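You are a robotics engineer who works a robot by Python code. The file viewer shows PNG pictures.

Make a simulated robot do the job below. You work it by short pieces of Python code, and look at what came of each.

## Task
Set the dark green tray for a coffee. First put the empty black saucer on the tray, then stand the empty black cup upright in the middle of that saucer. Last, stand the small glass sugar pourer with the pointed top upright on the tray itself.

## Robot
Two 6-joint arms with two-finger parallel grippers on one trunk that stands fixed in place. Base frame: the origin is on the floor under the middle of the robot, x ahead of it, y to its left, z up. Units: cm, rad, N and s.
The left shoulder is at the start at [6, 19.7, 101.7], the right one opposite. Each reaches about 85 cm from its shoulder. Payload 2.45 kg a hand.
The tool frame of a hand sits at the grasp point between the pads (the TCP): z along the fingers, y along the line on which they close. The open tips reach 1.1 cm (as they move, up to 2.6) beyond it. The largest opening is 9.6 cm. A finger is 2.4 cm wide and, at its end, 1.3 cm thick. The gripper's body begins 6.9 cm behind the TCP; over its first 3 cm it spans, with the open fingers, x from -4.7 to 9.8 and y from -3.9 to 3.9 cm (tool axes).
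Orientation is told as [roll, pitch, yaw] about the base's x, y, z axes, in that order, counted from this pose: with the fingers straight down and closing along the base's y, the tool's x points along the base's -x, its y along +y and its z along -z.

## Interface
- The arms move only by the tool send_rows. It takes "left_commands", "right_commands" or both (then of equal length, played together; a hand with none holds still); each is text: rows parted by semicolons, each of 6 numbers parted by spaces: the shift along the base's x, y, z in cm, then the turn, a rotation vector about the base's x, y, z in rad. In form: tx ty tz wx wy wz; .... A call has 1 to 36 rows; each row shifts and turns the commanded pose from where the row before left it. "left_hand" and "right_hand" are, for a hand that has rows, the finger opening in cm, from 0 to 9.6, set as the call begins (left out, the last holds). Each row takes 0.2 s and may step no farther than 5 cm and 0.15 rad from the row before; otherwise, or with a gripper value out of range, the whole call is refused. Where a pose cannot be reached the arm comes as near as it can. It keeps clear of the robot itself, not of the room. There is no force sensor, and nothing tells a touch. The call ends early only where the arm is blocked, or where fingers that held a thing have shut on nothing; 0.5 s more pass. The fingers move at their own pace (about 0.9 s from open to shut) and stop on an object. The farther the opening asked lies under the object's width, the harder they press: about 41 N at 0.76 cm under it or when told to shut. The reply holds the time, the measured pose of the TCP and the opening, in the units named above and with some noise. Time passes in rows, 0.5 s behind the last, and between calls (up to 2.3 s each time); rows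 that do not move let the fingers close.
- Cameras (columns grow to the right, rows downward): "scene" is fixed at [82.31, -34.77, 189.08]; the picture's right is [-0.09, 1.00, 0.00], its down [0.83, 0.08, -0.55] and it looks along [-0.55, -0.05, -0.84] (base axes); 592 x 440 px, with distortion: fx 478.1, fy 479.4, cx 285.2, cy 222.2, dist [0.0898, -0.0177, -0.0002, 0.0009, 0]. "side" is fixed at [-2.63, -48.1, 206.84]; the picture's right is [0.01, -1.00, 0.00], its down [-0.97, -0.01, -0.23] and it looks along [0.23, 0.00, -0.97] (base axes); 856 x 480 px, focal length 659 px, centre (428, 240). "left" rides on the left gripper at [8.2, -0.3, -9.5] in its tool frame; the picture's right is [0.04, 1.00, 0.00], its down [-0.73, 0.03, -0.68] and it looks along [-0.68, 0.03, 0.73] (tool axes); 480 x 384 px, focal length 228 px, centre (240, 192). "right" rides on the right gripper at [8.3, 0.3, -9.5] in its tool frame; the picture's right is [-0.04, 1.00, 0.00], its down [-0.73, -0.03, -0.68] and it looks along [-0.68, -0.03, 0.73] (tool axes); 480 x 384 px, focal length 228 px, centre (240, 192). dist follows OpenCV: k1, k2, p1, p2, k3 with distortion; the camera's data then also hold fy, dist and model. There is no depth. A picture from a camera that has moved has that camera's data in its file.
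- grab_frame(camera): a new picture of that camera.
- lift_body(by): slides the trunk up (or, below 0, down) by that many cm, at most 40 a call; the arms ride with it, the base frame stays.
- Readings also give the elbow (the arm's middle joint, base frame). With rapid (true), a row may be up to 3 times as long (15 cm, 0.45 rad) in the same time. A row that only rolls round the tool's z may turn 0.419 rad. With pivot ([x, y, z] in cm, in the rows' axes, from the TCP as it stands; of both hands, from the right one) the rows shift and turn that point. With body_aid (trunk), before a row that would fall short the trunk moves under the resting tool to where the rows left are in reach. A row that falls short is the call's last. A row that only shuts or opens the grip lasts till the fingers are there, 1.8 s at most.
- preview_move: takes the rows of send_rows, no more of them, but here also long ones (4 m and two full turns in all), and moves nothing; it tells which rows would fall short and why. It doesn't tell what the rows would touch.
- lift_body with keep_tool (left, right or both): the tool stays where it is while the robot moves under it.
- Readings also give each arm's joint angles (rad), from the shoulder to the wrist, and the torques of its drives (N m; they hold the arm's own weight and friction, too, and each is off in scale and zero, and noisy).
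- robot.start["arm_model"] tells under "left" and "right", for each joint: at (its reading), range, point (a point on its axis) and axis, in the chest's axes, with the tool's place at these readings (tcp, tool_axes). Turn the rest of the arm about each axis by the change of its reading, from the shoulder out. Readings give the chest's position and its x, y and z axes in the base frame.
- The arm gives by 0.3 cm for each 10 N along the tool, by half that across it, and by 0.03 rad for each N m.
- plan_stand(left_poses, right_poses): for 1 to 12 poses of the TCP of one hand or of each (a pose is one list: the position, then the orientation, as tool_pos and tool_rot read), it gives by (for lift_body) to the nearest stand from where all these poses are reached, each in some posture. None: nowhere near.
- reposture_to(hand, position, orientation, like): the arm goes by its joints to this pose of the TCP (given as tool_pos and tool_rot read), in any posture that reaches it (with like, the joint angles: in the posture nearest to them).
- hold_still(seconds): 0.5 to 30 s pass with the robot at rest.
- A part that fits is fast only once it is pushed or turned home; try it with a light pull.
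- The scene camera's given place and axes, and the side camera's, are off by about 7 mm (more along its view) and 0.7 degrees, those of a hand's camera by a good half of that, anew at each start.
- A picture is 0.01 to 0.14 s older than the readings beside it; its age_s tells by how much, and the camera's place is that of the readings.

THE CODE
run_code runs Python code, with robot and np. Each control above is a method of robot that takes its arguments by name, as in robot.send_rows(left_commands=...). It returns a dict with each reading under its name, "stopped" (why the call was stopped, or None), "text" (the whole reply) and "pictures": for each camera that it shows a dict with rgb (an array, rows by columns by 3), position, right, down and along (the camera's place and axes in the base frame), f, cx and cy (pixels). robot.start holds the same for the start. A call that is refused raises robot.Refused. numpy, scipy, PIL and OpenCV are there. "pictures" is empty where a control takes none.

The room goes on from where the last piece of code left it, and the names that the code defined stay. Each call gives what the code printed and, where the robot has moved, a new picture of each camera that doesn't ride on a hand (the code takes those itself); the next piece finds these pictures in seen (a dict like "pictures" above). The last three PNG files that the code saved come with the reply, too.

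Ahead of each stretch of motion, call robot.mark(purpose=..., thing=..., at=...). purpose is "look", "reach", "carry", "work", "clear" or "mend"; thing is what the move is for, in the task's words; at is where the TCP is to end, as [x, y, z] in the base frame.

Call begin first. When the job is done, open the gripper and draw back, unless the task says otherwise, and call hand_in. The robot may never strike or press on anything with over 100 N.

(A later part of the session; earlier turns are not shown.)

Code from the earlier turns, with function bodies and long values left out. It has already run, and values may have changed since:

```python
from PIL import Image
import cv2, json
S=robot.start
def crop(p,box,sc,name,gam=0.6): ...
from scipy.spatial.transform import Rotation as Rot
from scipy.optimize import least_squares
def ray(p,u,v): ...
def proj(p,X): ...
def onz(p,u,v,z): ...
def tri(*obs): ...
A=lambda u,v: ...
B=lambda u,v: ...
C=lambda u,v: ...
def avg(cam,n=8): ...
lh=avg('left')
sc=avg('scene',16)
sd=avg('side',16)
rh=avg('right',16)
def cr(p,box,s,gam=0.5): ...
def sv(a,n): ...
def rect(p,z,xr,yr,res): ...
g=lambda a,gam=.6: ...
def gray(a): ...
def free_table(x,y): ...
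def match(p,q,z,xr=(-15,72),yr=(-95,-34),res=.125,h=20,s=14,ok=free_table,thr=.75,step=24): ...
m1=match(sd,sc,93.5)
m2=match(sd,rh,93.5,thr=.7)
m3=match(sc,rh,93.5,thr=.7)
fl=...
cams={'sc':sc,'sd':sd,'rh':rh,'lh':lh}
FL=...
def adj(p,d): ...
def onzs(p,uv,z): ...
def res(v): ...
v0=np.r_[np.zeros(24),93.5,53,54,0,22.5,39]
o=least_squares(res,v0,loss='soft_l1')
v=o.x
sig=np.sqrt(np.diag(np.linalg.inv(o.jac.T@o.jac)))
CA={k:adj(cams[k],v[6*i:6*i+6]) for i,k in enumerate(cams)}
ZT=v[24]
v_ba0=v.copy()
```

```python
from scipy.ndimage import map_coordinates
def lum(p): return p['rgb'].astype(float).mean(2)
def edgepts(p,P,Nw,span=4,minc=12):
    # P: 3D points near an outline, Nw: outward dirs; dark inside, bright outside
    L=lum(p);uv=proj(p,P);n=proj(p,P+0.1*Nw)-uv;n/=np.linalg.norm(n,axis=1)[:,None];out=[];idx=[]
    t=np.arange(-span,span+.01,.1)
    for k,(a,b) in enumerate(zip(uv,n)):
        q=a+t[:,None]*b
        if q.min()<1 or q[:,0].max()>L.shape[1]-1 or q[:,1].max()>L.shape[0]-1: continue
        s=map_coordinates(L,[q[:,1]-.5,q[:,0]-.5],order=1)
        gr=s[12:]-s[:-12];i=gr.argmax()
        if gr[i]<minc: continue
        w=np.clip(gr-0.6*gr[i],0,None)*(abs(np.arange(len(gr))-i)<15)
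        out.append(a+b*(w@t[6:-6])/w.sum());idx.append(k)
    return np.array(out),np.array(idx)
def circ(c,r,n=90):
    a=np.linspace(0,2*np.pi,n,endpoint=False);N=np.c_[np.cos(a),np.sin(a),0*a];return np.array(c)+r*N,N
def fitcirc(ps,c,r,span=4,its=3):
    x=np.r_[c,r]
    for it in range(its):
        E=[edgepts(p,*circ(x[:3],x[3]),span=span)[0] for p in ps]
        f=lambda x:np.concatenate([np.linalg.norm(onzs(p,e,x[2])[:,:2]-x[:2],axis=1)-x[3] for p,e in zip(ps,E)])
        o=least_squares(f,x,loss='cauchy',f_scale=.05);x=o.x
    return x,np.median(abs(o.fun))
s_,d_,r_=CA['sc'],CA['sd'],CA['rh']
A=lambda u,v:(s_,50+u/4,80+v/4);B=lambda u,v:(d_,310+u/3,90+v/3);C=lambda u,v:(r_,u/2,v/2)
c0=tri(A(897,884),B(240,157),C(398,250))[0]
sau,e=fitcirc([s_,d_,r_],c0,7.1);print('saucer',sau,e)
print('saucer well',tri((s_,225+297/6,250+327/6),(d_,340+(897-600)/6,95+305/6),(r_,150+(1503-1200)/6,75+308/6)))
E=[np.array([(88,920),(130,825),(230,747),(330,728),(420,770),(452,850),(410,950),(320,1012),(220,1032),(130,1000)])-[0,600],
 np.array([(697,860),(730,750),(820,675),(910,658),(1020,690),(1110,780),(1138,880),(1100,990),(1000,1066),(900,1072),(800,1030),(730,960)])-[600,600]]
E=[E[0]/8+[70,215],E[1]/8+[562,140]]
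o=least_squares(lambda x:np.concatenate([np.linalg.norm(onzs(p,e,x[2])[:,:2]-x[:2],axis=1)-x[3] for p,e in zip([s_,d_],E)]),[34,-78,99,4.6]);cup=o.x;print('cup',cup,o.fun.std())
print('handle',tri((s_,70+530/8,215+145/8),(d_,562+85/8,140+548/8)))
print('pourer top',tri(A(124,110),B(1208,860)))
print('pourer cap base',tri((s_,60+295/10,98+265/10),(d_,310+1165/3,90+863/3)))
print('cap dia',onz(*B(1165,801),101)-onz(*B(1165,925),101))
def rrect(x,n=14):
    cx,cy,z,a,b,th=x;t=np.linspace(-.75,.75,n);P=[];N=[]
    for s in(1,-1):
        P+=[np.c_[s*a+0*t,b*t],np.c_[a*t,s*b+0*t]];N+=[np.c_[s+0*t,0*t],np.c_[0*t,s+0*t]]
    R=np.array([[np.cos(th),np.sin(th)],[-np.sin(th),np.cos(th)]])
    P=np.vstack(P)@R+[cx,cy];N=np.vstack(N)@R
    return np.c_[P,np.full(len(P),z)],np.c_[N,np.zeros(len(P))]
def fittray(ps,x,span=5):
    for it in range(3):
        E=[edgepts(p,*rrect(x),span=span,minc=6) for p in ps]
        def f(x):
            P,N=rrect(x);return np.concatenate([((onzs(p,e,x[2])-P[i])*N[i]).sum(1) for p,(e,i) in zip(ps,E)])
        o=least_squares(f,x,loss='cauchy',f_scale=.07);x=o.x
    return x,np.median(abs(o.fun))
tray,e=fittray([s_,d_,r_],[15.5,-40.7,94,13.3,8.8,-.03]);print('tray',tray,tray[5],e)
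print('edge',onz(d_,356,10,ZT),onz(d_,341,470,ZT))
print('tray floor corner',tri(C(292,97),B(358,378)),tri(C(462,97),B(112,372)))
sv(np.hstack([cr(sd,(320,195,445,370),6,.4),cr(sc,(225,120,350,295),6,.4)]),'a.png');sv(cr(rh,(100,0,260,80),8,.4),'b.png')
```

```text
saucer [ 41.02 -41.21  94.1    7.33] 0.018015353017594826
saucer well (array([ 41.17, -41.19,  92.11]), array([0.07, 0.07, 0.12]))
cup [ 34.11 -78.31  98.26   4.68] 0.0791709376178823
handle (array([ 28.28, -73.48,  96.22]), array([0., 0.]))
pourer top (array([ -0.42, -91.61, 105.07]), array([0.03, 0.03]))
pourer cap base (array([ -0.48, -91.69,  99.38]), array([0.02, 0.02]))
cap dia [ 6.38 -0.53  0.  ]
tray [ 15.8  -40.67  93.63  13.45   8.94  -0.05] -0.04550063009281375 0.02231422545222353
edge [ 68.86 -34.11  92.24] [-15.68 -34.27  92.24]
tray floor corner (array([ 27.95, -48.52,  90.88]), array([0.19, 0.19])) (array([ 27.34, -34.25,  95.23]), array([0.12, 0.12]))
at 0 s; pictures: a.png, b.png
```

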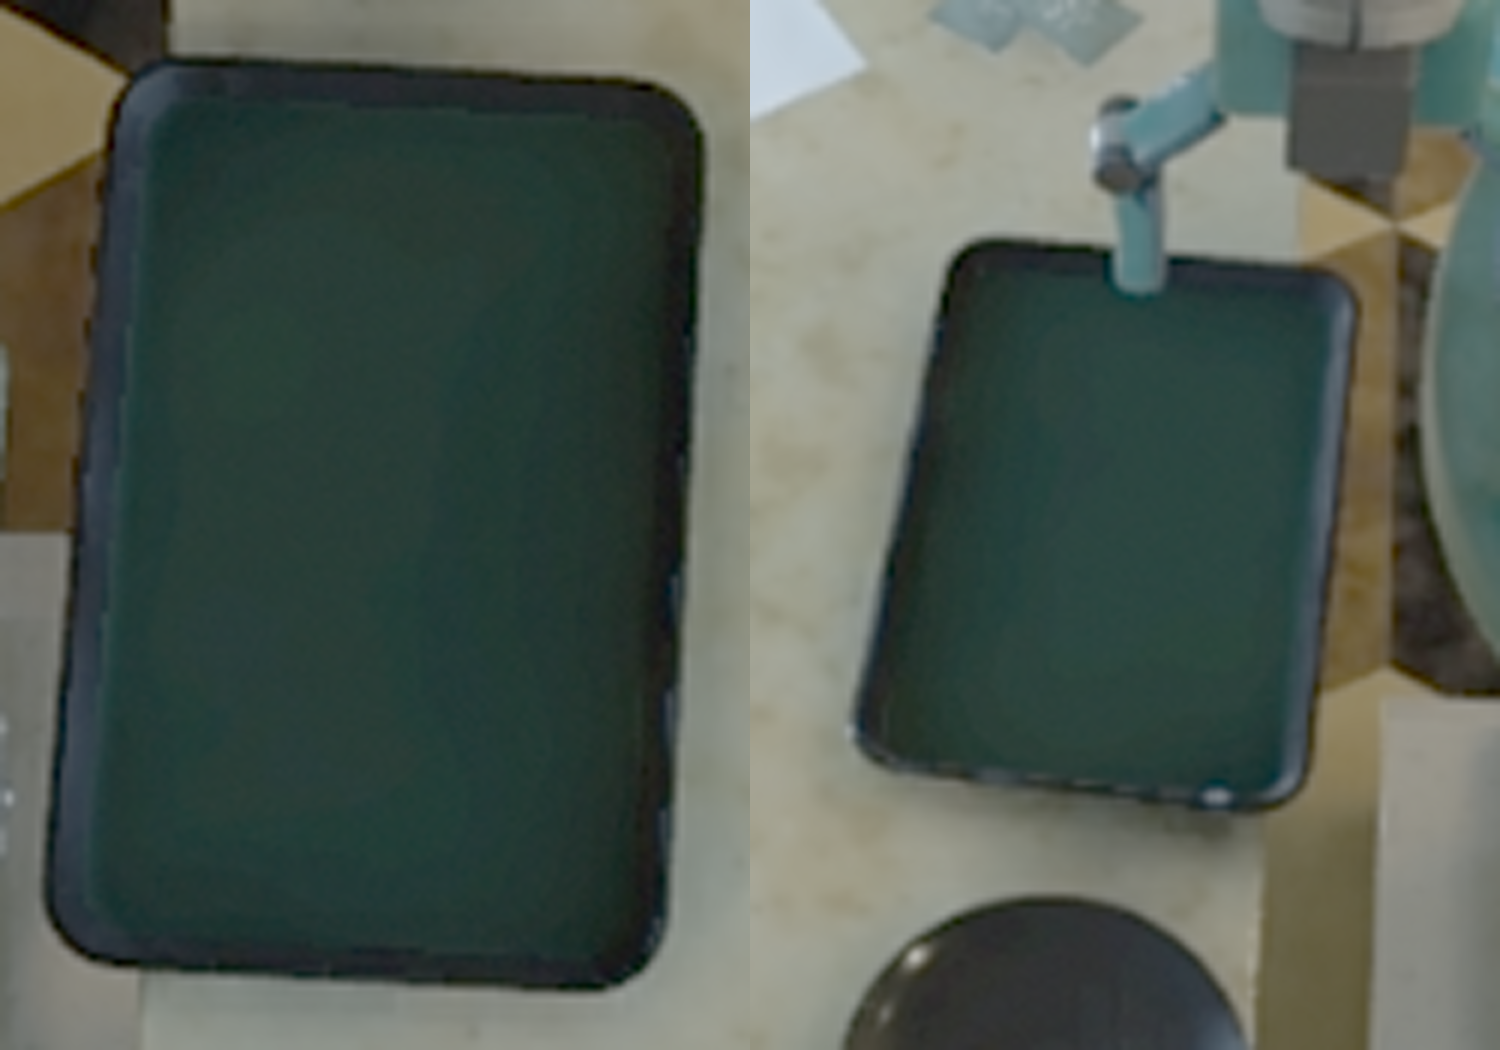

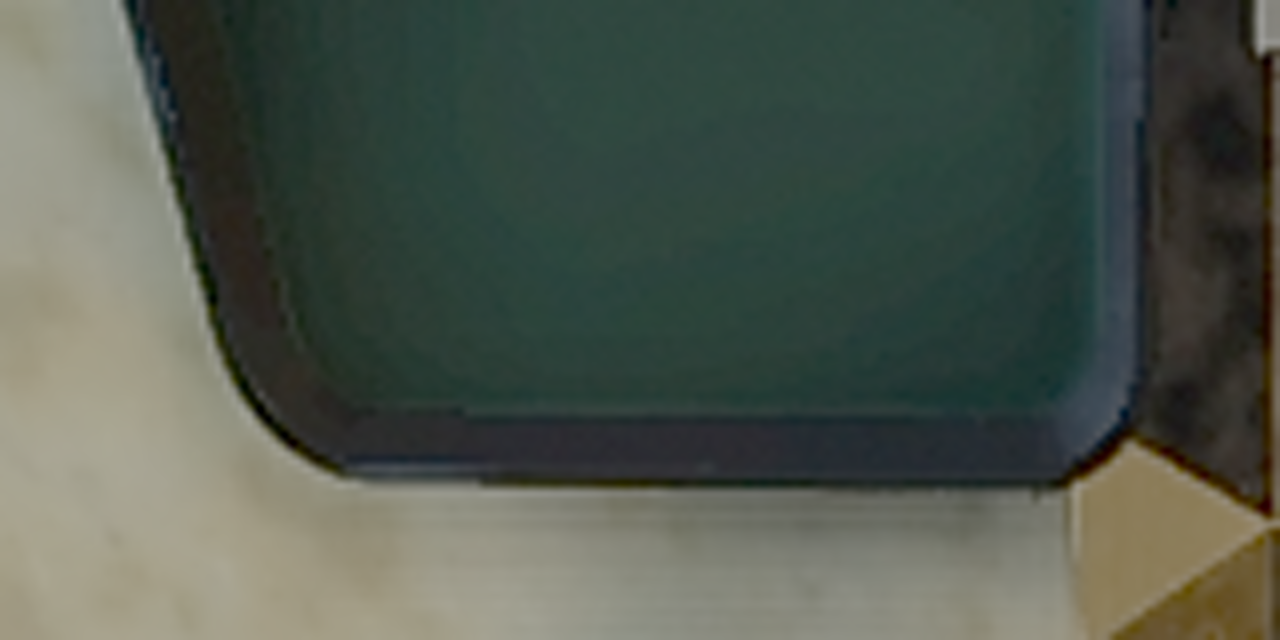

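```python
l_=CA['lh']
Lm,e=tri((s_,511,339),(d_,140.5,217.5),(r_,365.5,61.5),(l_,345,58));Lp=Lm*[1,1,-1];print('light',Lp,e)
def slope(p,u,v,Lp):
    z=93.6
    for i in range(5):
        X=onz(p,u,v,z);r=np.linalg.norm(X[:2]-sau[:2]);z=ZT+.4+1.6*(max(r-2.5,0)/4.7)**1.8
    a=p['position']-X;b=Lp-X;n=a/np.linalg.norm(a)+b/np.linalg.norm(b);n/=np.linalg.norm(n)
    print('r %.2f slope %.1f az n %.0f az to centre %.0f'%(r,np.degrees(np.arccos(n[2])),np.degrees(np.arctan2(n[1],n[0])),np.degrees(np.arctan2(*(sau[:2]-X[:2])[::-1]))))
for u,v in[(166,177),(133,232),(119,303)]: slope(s_,225+u/6,250+v/6,Lp)
for u,v in[(1031,119),(1069,180),(1095,270)]: slope(d_,340+(u-600)/6,95+v/6,Lp)
slope(r_,150+102/6,75+368/6,Lp)
AM=S['arm_model']['right'];CH=np.array([0,-.03,101.63])
def fk(q,dz=0):
    R=np.eye(3);t=np.zeros(3);pts=[]
    for i in range(7):
        p=np.array(AM['point'][i]);a=np.array(AM['axis'][i]);pts.append(R@p+t+CH+[0,0,dz])
        Ri=Rot.from_rotvec(a*(q[i]-AM['at'][i])).as_matrix()
        t=t+R@(p-Ri@p);R=R@Ri
    return R@AM['tcp']+t+CH+[0,0,dz],R@np.array(AM['tool_axes']).T,np.array(pts)
J=[0,1,3,4,5,6];RG=np.array(AM['range'])[J]
def ik(P,R,q0,dz=0):
    def f(x):
        q=np.zeros(7);q[J]=x;p,r,_=fk(q,dz);return np.r_[p-P,30*Rot.from_matrix(r@R.T).as_rotvec()]
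    o=least_squares(f,np.clip(np.array(q0)[J],RG[:,0]+.01,RG[:,1]-.01),bounds=(RG[:,0],RG[:,1]));q=np.zeros(7);q[J]=o.x;return q,np.linalg.norm(o.fun)
R0=np.diag([-1.,1,-1])
def rpy(r,p,y): return Rot.from_euler('xyz',[r,p,y],degrees=True).as_matrix()@R0
def dirv(az): return np.array([np.cos(np.radians(az)),np.sin(np.radians(az)),0])
q0=S['right_joint angles']
q=q0
for nm,c,az in[('pick',sau[:2],-90),('pick',sau[:2],-105),('pick',sau[:2],-135),('place',[11.4,-40.5],-135),('place',[11.4,-40.5],-150),('place',[11.4,-40.5],-165)]:
    P=np.r_[c,95.3]-8.5*dirv(az);q,e=ik(P,rpy(-52,0,az+90),q);print(nm,az,q,round(e,2),fk(q)[2][3],fk(q)[2][5])
for az in(-60,-90,-120,-150,-180):
    for nm,c in(('cup pick',cup[:2]),('cup place',[11.4,-40.5])):
        P=np.r_[c,99]-4.5*dirv(az);q,e=ik(P,rpy(-12,0,az+90),q0);print(nm,az,q,round(e,2))
for tilt in (40,55):
  for nm,c,az in[('p pick',[-.45,-91.65],-95),('p pick',[-.45,-91.65],-115),('p place',[23.5,-41],-115),('p place',[23.5,-41],-135),('p place',[23.5,-41],-150)]:
    for flip in(0,1):
        P=np.r_[c,98];R=rpy(0,-tilt,az) if not flip else rpy(0,tilt,az+180)
        q,e=ik(P,R,q0);print(nm,tilt,az,flip,q,round(e,2),R[:,0])
```

```text
light [ 38.39  12.85 -70.49] [ 4.04  5.53 13.06 12.52]
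r 6.74 slope 94.3 az n 45 az to centre 49
r 6.44 slope 93.5 az n 48 az to centre 70
r 6.21 slope 92.7 az n 51 az to centre 94
r 6.77 slope 92.7 az n 145 az to centre 144
r 6.31 slope 91.9 az n 142 az to centre 125
r 6.05 slope 90.9 az n 139 az to centre 97
r 6.76 slope 97.1 az n 126 az to centre 100
pick -90 [-0.19  0.47  0.    2.15 -1.25  1.39  1.05] 0.0 [ 24.08 -26.16 129.42] [ 41.02 -15.24 108.94]
pick -105 [-0.14  0.6   0.    1.88 -1.1   1.53  1.04] 0.0 [ 27.51 -25.72 126.95] [ 47.74 -16.13 108.94]
pick -135 [ 0.01  0.84  0.    1.28 -0.87  1.84  1.05] 0.0 [ 33.24 -26.74 120.23] [ 59.38 -22.85 108.94]
place -135 [-0.01  0.17  0.    2.56 -0.83  1.44  1.52] 0.0 [ 15.26 -30.77 132.2 ] [ 29.76 -22.15 108.95]
place -150 [ 0.17  0.21  0.    2.38 -0.76  1.49  1.5 ] 0.0 [ 16.37 -32.41 131.19] [ 33.88 -27.52 108.95]
place -165 [ 0.34  0.25  0.    2.21 -0.69  1.54  1.49] 0.0 [ 17.03 -34.23 130.09] [ 36.48 -33.78 108.95]
cup pick -60 [ 1.05  0.52  0.    0.89 -0.17  1.21 -1.57] 0.0
cup place -60 [ 1.41 -0.82  0.    2.57  0.03  0.88 -1.96] 1.78
cup pick -90 [ 0.96  0.59  0.    0.79 -0.32  1.3  -0.94] 0.0
cup place -90 [ 0.72 -0.76  0.    2.57 -0.47  1.03 -0.53] 1.8
cup pick -120 [ 0.9   0.88  0.    0.23 -0.41  1.65 -0.47] 0.65
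cup place -120 [ 0.51 -0.61  0.    2.56 -0.59  1.09  0.28] 0.0
cup pick -150 [ 0.88  0.89  0.    0.23 -0.44  1.67  0.06] 4.25
cup place -150 [ 0.58 -0.46  0.    2.44 -0.54  1.12  0.73] 0.0
cup pick -180 [ 0.91  0.9   0.    0.23 -0.4   1.69  0.56] 7.8
cup place -180 [ 0.73 -0.35  0.    2.32 -0.44  1.14  1.06] 0.0
p pick 40 -95 0 [ 1.67  0.61  0.    0.85  0.06  0.64 -0.03] 0.0 [ 0.07  0.76 -0.64]
p pick 40 -95 1 [ 1.63  0.59  0.    0.89 -0.1   0.6  -3.  ] 1.98 [-0.07 -0.76  0.64]
p pick 40 -115 0 [ 1.58  0.66  0.    0.73 -0.39  0.78  0.62] 0.0 [ 0.32  0.69 -0.64]
p pick 40 -115 1 [ 1.58  0.66  0.    0.73 -0.39  0.78 -2.52] 0.0 [-0.32 -0.69  0.64]
p place 40 -115 0 [ 0.14 -0.06  0.    2.44 -1.06  1.29  2.54] 0.0 [ 0.32  0.69 -0.64]
p place 40 -115 1 [ 0.14 -0.06  0.    2.44 -1.06  1.29 -0.6 ] 0.0 [-0.32 -0.69  0.64]
p place 40 -135 0 [ 0.21  0.05  0.    2.28 -0.9   1.4   2.68] 0.0 [ 0.54  0.54 -0.64]
p place 40 -135 1 [ 0.21  0.05  0.    2.28 -0.9   1.4  -0.46] 0.0 [-0.54 -0.54  0.64]
p place 40 -150 0 [ 0.29  0.11  0.    2.17 -0.78  1.46  2.78] 0.0 [ 0.66  0.38 -0.64]
p place 40 -150 1 [ 0.29  0.11  0.    2.17 -0.78  1.46 -0.36] 0.0 [-0.66 -0.38  0.64]
p pick 55 -95 0 [ 1.67  0.49  0.    1.23  0.24  0.11 -0.22] 0.0 [ 0.05  0.57 -0.82]
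p pick 55 -95 1 [ 1.67  0.49  0.    1.23 -2.86 -0.11 -0.25] 0.07 [-0.05 -0.57  0.82]
p pick 55 -115 0 [ 1.55  0.54  0.    1.13 -1.09  0.43  1.32] 0.0 [ 0.24  0.52 -0.82]
p pick 55 -115 1 [ 1.55  0.54  0.    1.13 -1.1   0.43 -1.82] 0.0 [-0.24 -0.52  0.82]
p place 55 -115 0 [ 0.06  0.12  0.    2.48 -1.16  1.48  2.78] 0.0 [ 0.24  0.52 -0.82]
p place 55 -115 1 [ 0.06  0.13  0.    2.48 -1.16  1.48 -0.36] 0.0 [-0.24 -0.52  0.82]
p place 55 -135 0 [ 0.16  0.22  0.    2.28 -0.97  1.57  2.85] 0.0 [ 0.41  0.41 -0.82]
p place 55 -135 1 [ 0.16  0.22  0.    2.28 -0.97  1.57 -0.29] 0.0 [-0.41 -0.41  0.82]
p place 55 -150 0 [ 0.25  0.27  0.    2.13 -0.83  1.64  2.9 ] 0.0 [ 0.5   0.29 -0.82]
p place 55 -150 1 [ 0.25  0.27  0.    2.13 -0.83  1.64 -0.24] 0.0 [-0.5  -0.29  0.82]
at 0 s; pictures: none, as the robot has not moved
```

```python
from scipy.spatial.transform import Slerp
from scipy.ndimage import gaussian_filter1d
def pose(r): return np.array(r['right_tool_pos']),Rot.from_euler('xyz',r['right_tool_rot']).as_matrix()@R0
CMD=[np.array(S['right_tool_pos']),rpy(0,0,0)]
def plan(wps,v=3.8,w=.115,blend=3.,start=None,nmin=3,acc=1.0):
    st=start or CMD;W=[tuple(st)]+list(wps)
    P=np.array([a for a,b in W]);Rs=Rot.from_matrix([b for a,b in W])
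    L=[max(np.linalg.norm(P[i+1]-P[i]),(Rs[i+1]*Rs[i].inv()).magnitude()*v/w,1e-3) for i in range(len(W)-1)]
    s=np.r_[0,np.cumsum(L)];N=600;u=np.linspace(0,s[-1],N)
    X=np.c_[np.array([np.interp(u,s,P[:,k]) for k in range(3)]).T,(Slerp(s,Rs)(np.clip(u,0,s[-1]))*Rs[0].inv()).as_rotvec()]
    if len(W)>2:
        Xe=np.vstack([2*X[0]-X[:0:-1],X,2*X[-1]-X[-2::-1]]);X=gaussian_filter1d(Xe,blend/(u[1]),axis=0,mode='nearest')[N-1:2*N-1]
    RR=Rot.from_rotvec(X[:,3:])*Rs[0]
    d=np.maximum(np.linalg.norm(np.diff(X[:,:3],axis=0),axis=1),(RR[1:]*RR[:-1].inv()).magnitude()*v/w);a=np.r_[0,np.cumsum(d)]
    n=nmin
    while True:
        k=np.arange(n);sp=np.minimum(v,np.minimum((k+.6)*acc,(n-k-.55)*acc*.75))
        if sp.sum()>=a[-1]:break
        n+=1
    t=np.r_[0,np.cumsum(sp)]/sp.sum()*a[-1]
    Y=np.array([np.interp(t,a,X[:,k]) for k in range(6)]).T;RY=Rot.from_rotvec(Y[:,3:])*Rs[0]
    rows=np.c_[np.diff(Y[:,:3],axis=0),(RY[1:]*RY[:-1].inv()).as_rotvec()]
    return rows,Y[:,:3],RY.as_matrix()
txt=lambda rows:'; '.join(' '.join('%.4f'%x for x in r) for r in rows)
def send(rows,hand=None):
    global last
    kw={} if hand is None else {'right_hand':hand}
    r=robot.send_rows(right_commands=txt(rows),**kw);last=r
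    for x in rows: CMD[0]=CMD[0]+x[:3];CMD[1]=Rot.from_rotvec(x[3:]).as_matrix()@CMD[1]
    P,R=pose(r)
    print('stopped',r['stopped'],'pos',P,'err',P-CMD[0],np.degrees(Rot.from_matrix(R@CMD[1].T).as_rotvec()),'gap',r['right_finger_gap'],'\n q',r['right_joint angles'],'tq',r['right_joint torques'],'chest',r['chest position'])
    return r
Rg=rpy(-55,0,0);Eg=np.array([sau[0],sau[1]+sau[3],94.05])
Ppre=Eg-5.4*Rg[:,2]
rows,PP,RR=plan([(Ppre+[-1,.5,6],rpy(-50,0,0)),(Ppre,Rg)])
print(len(rows),robot.preview_move(right_commands=txt(rows))['text'])
q=q0
for P,R in zip(PP,RR):
    q,e=ik(P,R,q);print(P,fk(q)[2][5],np.linalg.norm(fk(q)[2][5]-[43.9,-6,118]).round(1))
print(robot.grab_frame(camera='right').keys())
```

```text
14 every row is in reach
[ 28.45 -33.27 125.24] [ 28.45 -33.26 147.4 ] 43.0
[ 28.68 -33.19 124.81] [ 28.67 -32.8  146.97] 42.3
[ 29.28 -32.96 123.66] [ 29.28 -31.57 145.78] 40.5
[ 30.26 -32.6  121.79] [ 30.25 -29.58 143.75] 37.5
[ 31.61 -32.09 119.21] [ 31.61 -26.85 140.74] 33.2
[ 33.04 -31.56 116.48] [ 33.04 -24.03 137.32] 28.6
[ 34.47 -31.03 113.75] [ 34.47 -21.3  133.66] 23.8
[ 35.9  -30.49 111.02] [ 35.9  -18.68 129.77] 19.1
[ 37.33 -29.96 108.28] [ 37.33 -16.2  125.65] 14.3
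[ 38.75 -29.46 105.4 ] [ 38.75 -13.92 121.19] 10.0
[ 39.86 -29.22 102.5 ] [ 39.86 -12.38 116.9 ] 7.6
[ 40.45 -29.26 100.15] [ 40.45 -11.74 113.72] 7.9
[ 40.78 -29.36  98.46] [ 40.78 -11.47 111.54] 9.0
[ 40.96 -29.43  97.46] [ 40.96 -11.34 110.26] 9.9
[ 41.02 -29.46  97.15] [ 41.02 -11.3  109.86] 10.1
dict_keys(['stopped', 'text', 'taken', 'pictures'])
at 0 s; pictures: scene, side
```

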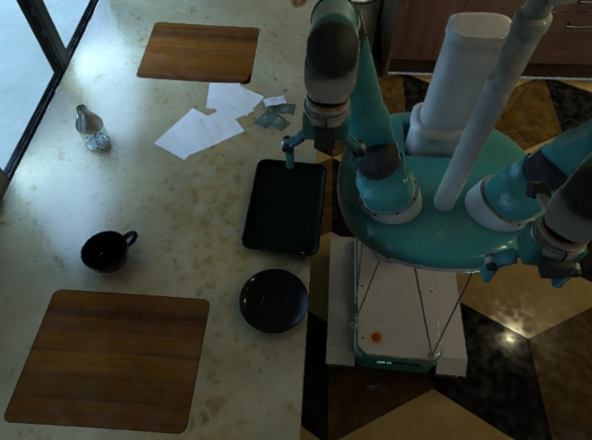

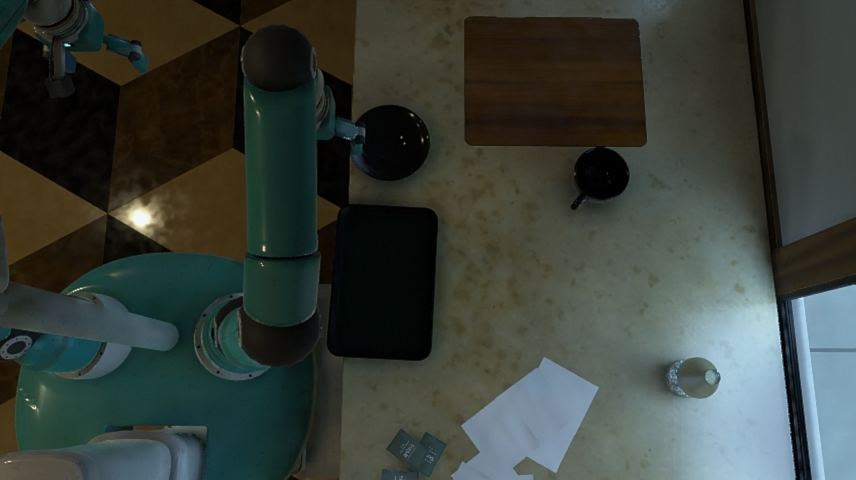

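```python
print(Rg)
Ppre=Eg-4.3*Rg[:,2]-0.4*Rg[:,1]
rows,PP,RR=plan([(np.array([39,-32.5,102.]),rpy(-42,0,0)),(Ppre,Rg)])
q=q0;dd=[]
for P,R in zip(PP,RR):
    q,e=ik(P,R,q);dd.append(np.linalg.norm(fk(q)[2][5]-[43.9,-6,118]))
print(min(dd),Ppre)
assert min(dd)>10
robot.mark(purpose='reach',thing='empty black saucer',at=[float(x) for x in Ppre])
send(rows,1.9)
h1=avg('right',12);s1=avg('scene');d1=avg('side');pose1=pose(last);cmd1=[a.copy() for a in CMD]
sv(cr(h1,(0,0,480,384),3,.6),'a.png')
sv(np.hstack([cr(s1,(225,230,375,350),6),cr(d1,(290,75,440,195),6)]),'b.png')
```

```text
[[-1.    0.    0.  ]
 [ 0.    0.57 -0.82]
 [ 0.   -0.82 -0.57]]
10.343793968902169 [ 41.02 -30.59  96.84]
stopped None pos [ 41.   -30.51  96.79] err [-0.02  0.08 -0.05] [-0.   -0.17 -0.06] gap 1.87 
 q [-0.269, 0.49, 0.0, 2.124, -1.211, 1.477, 1.065] tq [-4.64, -11.75, -0.1, -3.68, -0.54, 1.11, -0.07] chest [0.02, -0.03, 101.63]
at 4 s; pictures: scene, side, a.png, b.png
```

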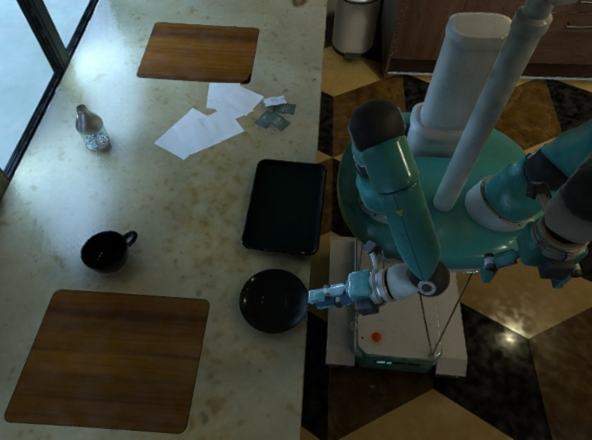

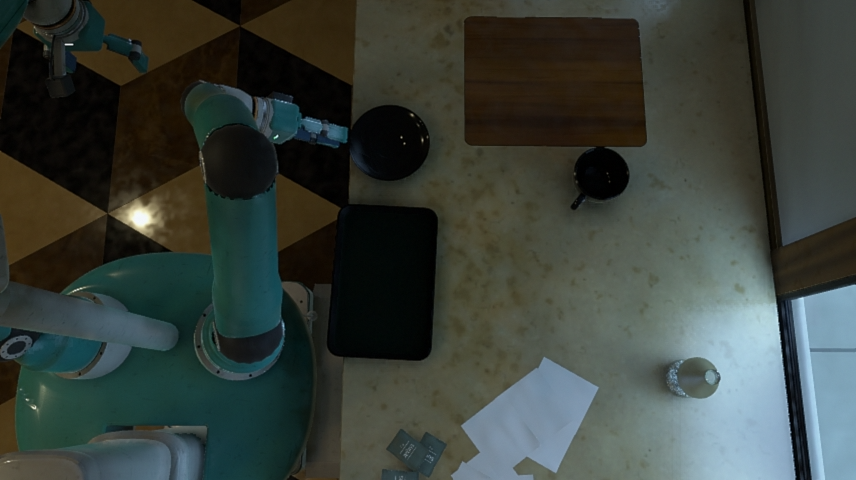

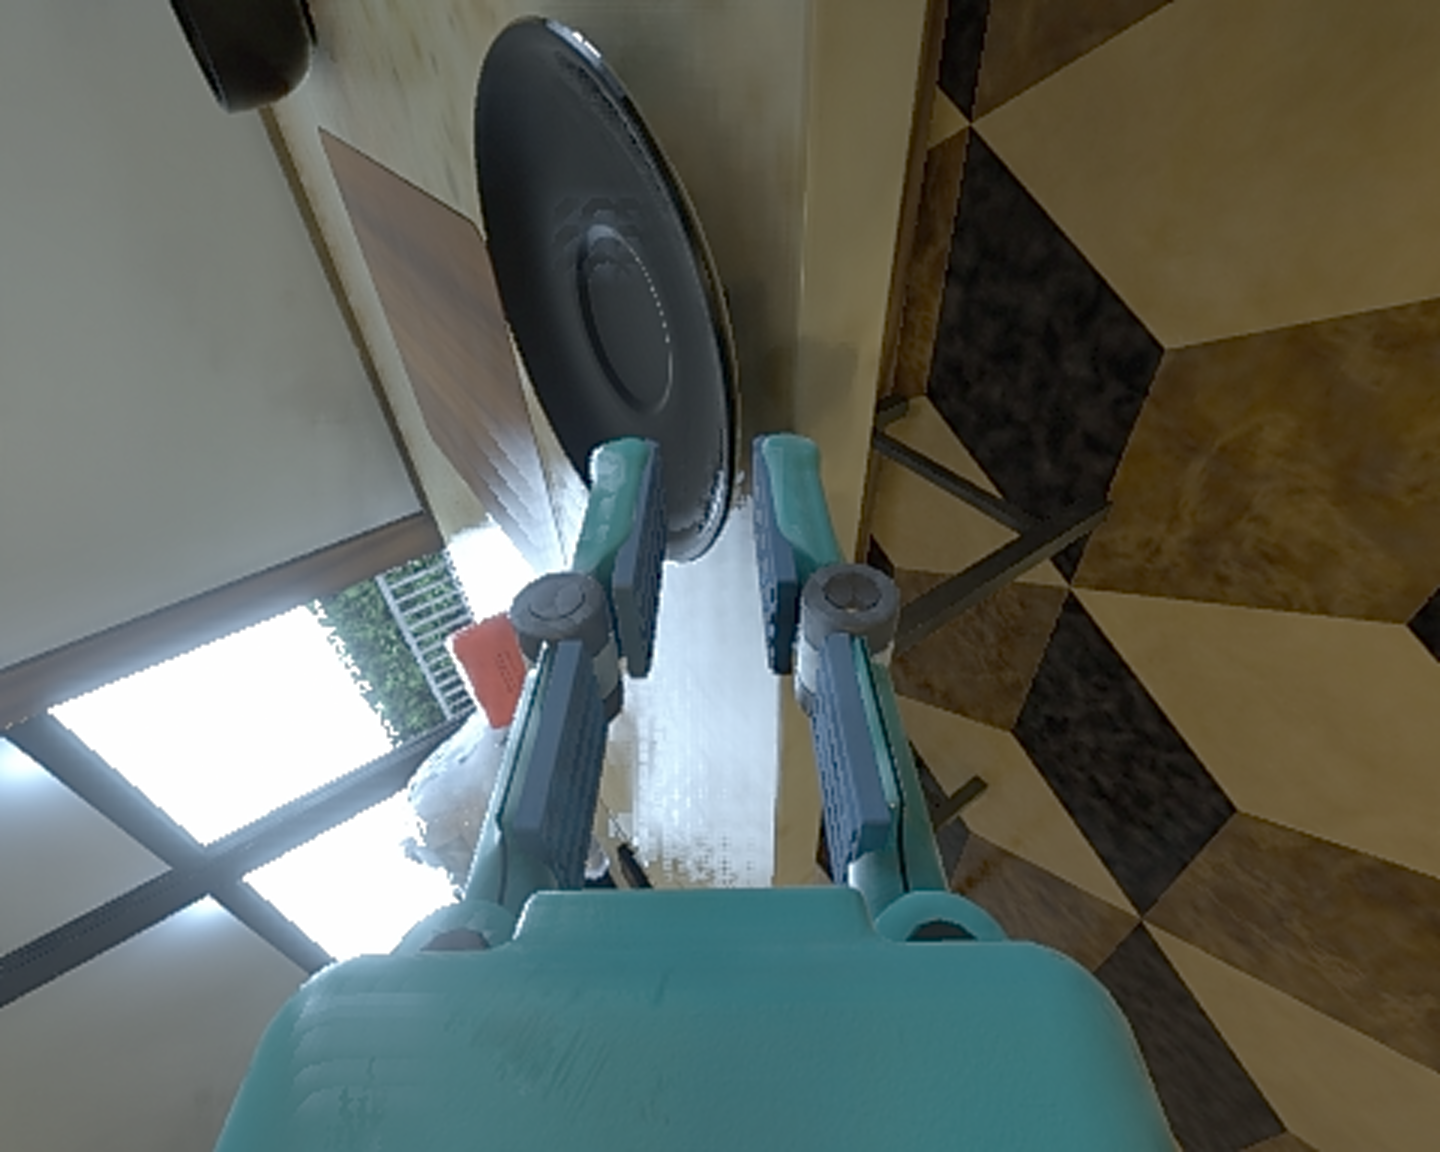

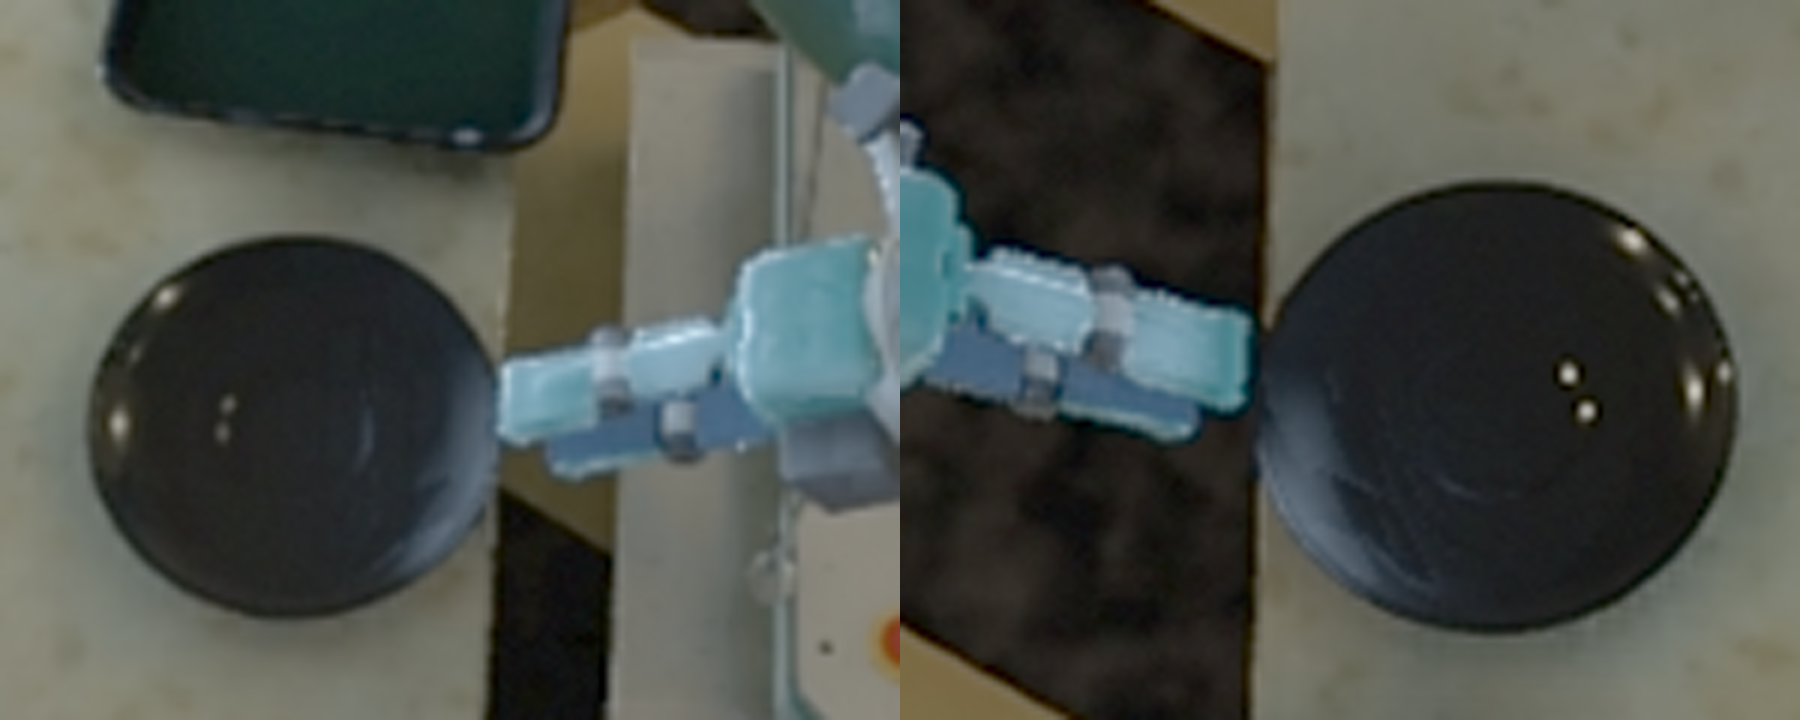

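```python
dT=np.r_[R0.T@v_ba0[12:15],R0.T@v_ba0[15:18]]   # hand-camera correction in tool axes
Mcam=lambda p:np.c_[p['right'],p['down'],p['along']]
# nominal mount
Rm=np.array([[-0.0409,0.9992,0],[-0.7341,-0.0305,-0.6783],[-0.6779,-0.0273,0.7347]]).T
print(R0.T@Mcam(rh)*100,Rg.T@Mcam(h1)*100,R0.T@(rh['position']-S['right_tool_pos']),Rg.T@(h1['position']-cmd1[0]),sep='\n')
Rm=Rot.from_matrix([R0.T@Mcam(rh),Rg.T@Mcam(h1)]).mean().as_matrix();tm=np.array([8.27,.3,-9.47])
def toolof(p):
    R=Rot.from_matrix(Mcam(p)@Rm.T).as_matrix();return p['position']-R@tm,R
def hadj(p,d=None):
    d=dT if d is None else d;R=toolof(p)[1];return adj(p,np.r_[R@d[:3],R@d[3:]])
def draw(p,curves,box=None,s=3,gam=.6):
    H,W=p['rgb'].shape[:2];box=box or (0,0,W,H);im=np.ascontiguousarray(cr(p,box,s,gam))
    for P,col in curves:
        P=np.atleast_2d(P);P=P[(P-p['position'])@p['along']>1]
        if len(P)==0: continue
        for u in (proj(p,P)-box[:2])*s:
            if abs(u).max()<1e4: cv2.circle(im,(int(u[0]),int(u[1])),1,col,-1)
    return im
def seg(a,b,n=15): return np.linspace(a,b,n)
def fingers(P,R,gap,tip=2.6):
    o=[]
    for s in(1,-1):
        a,b=s*gap/2,s*(gap/2+1.3)
        o+=[seg([1.2,a,tip],[-1.2,a,tip]),seg([1.2,a,tip],[1.2,b,tip]),seg([1.2,a,tip],[1.2,a,-1]),seg([-1.2,a,tip],[-1.2,a,-1]),seg([1.2,b,tip],[1.2,b,0])]
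    return np.vstack(o)@R.T+P
H1=hadj(h1);T1=toolof(h1)
cv=[(circ(sau[:3],sau[3],180)[0],(255,0,0)),(seg([30,-34.18,ZT],[70,-34.11,ZT],120),(0,255,0)),(fingers(*T1,1.9),(255,255,0)),(circ([*sau[:2],ZT+.5],2.5)[0],(255,0,255)),(circ(cup[:3],cup[3])[0],(255,0,0))]
sv(draw(H1,cv,(50,0,320,240),6),'a.png')
sv(np.hstack([draw(adj(s1,v_ba0[:6]),cv,(275,270,350,330),12),draw(adj(d1,v_ba0[6:12]),cv,(305,105,380,165),12)]),'b.png')
sv(draw(r_,[(fingers(*toolof(rh),9.6,1.1),(255,255,0))],(80,140,400,260),6),'c.png')
```

```text
[[ -4.09 -73.41 -67.79]
 [ 99.92  -3.05  -2.73]
 [ -0.06 -67.83  73.47]]
[[ -4.39 -73.22 -67.97]
 [ 99.91  -3.25  -2.94]
 [ -0.05 -68.03  73.3 ]]
[ 8.15  0.28 -9.39]
[ 8.22  0.49 -9.38]
at 4 s; pictures: a.png, b.png, c.png
```

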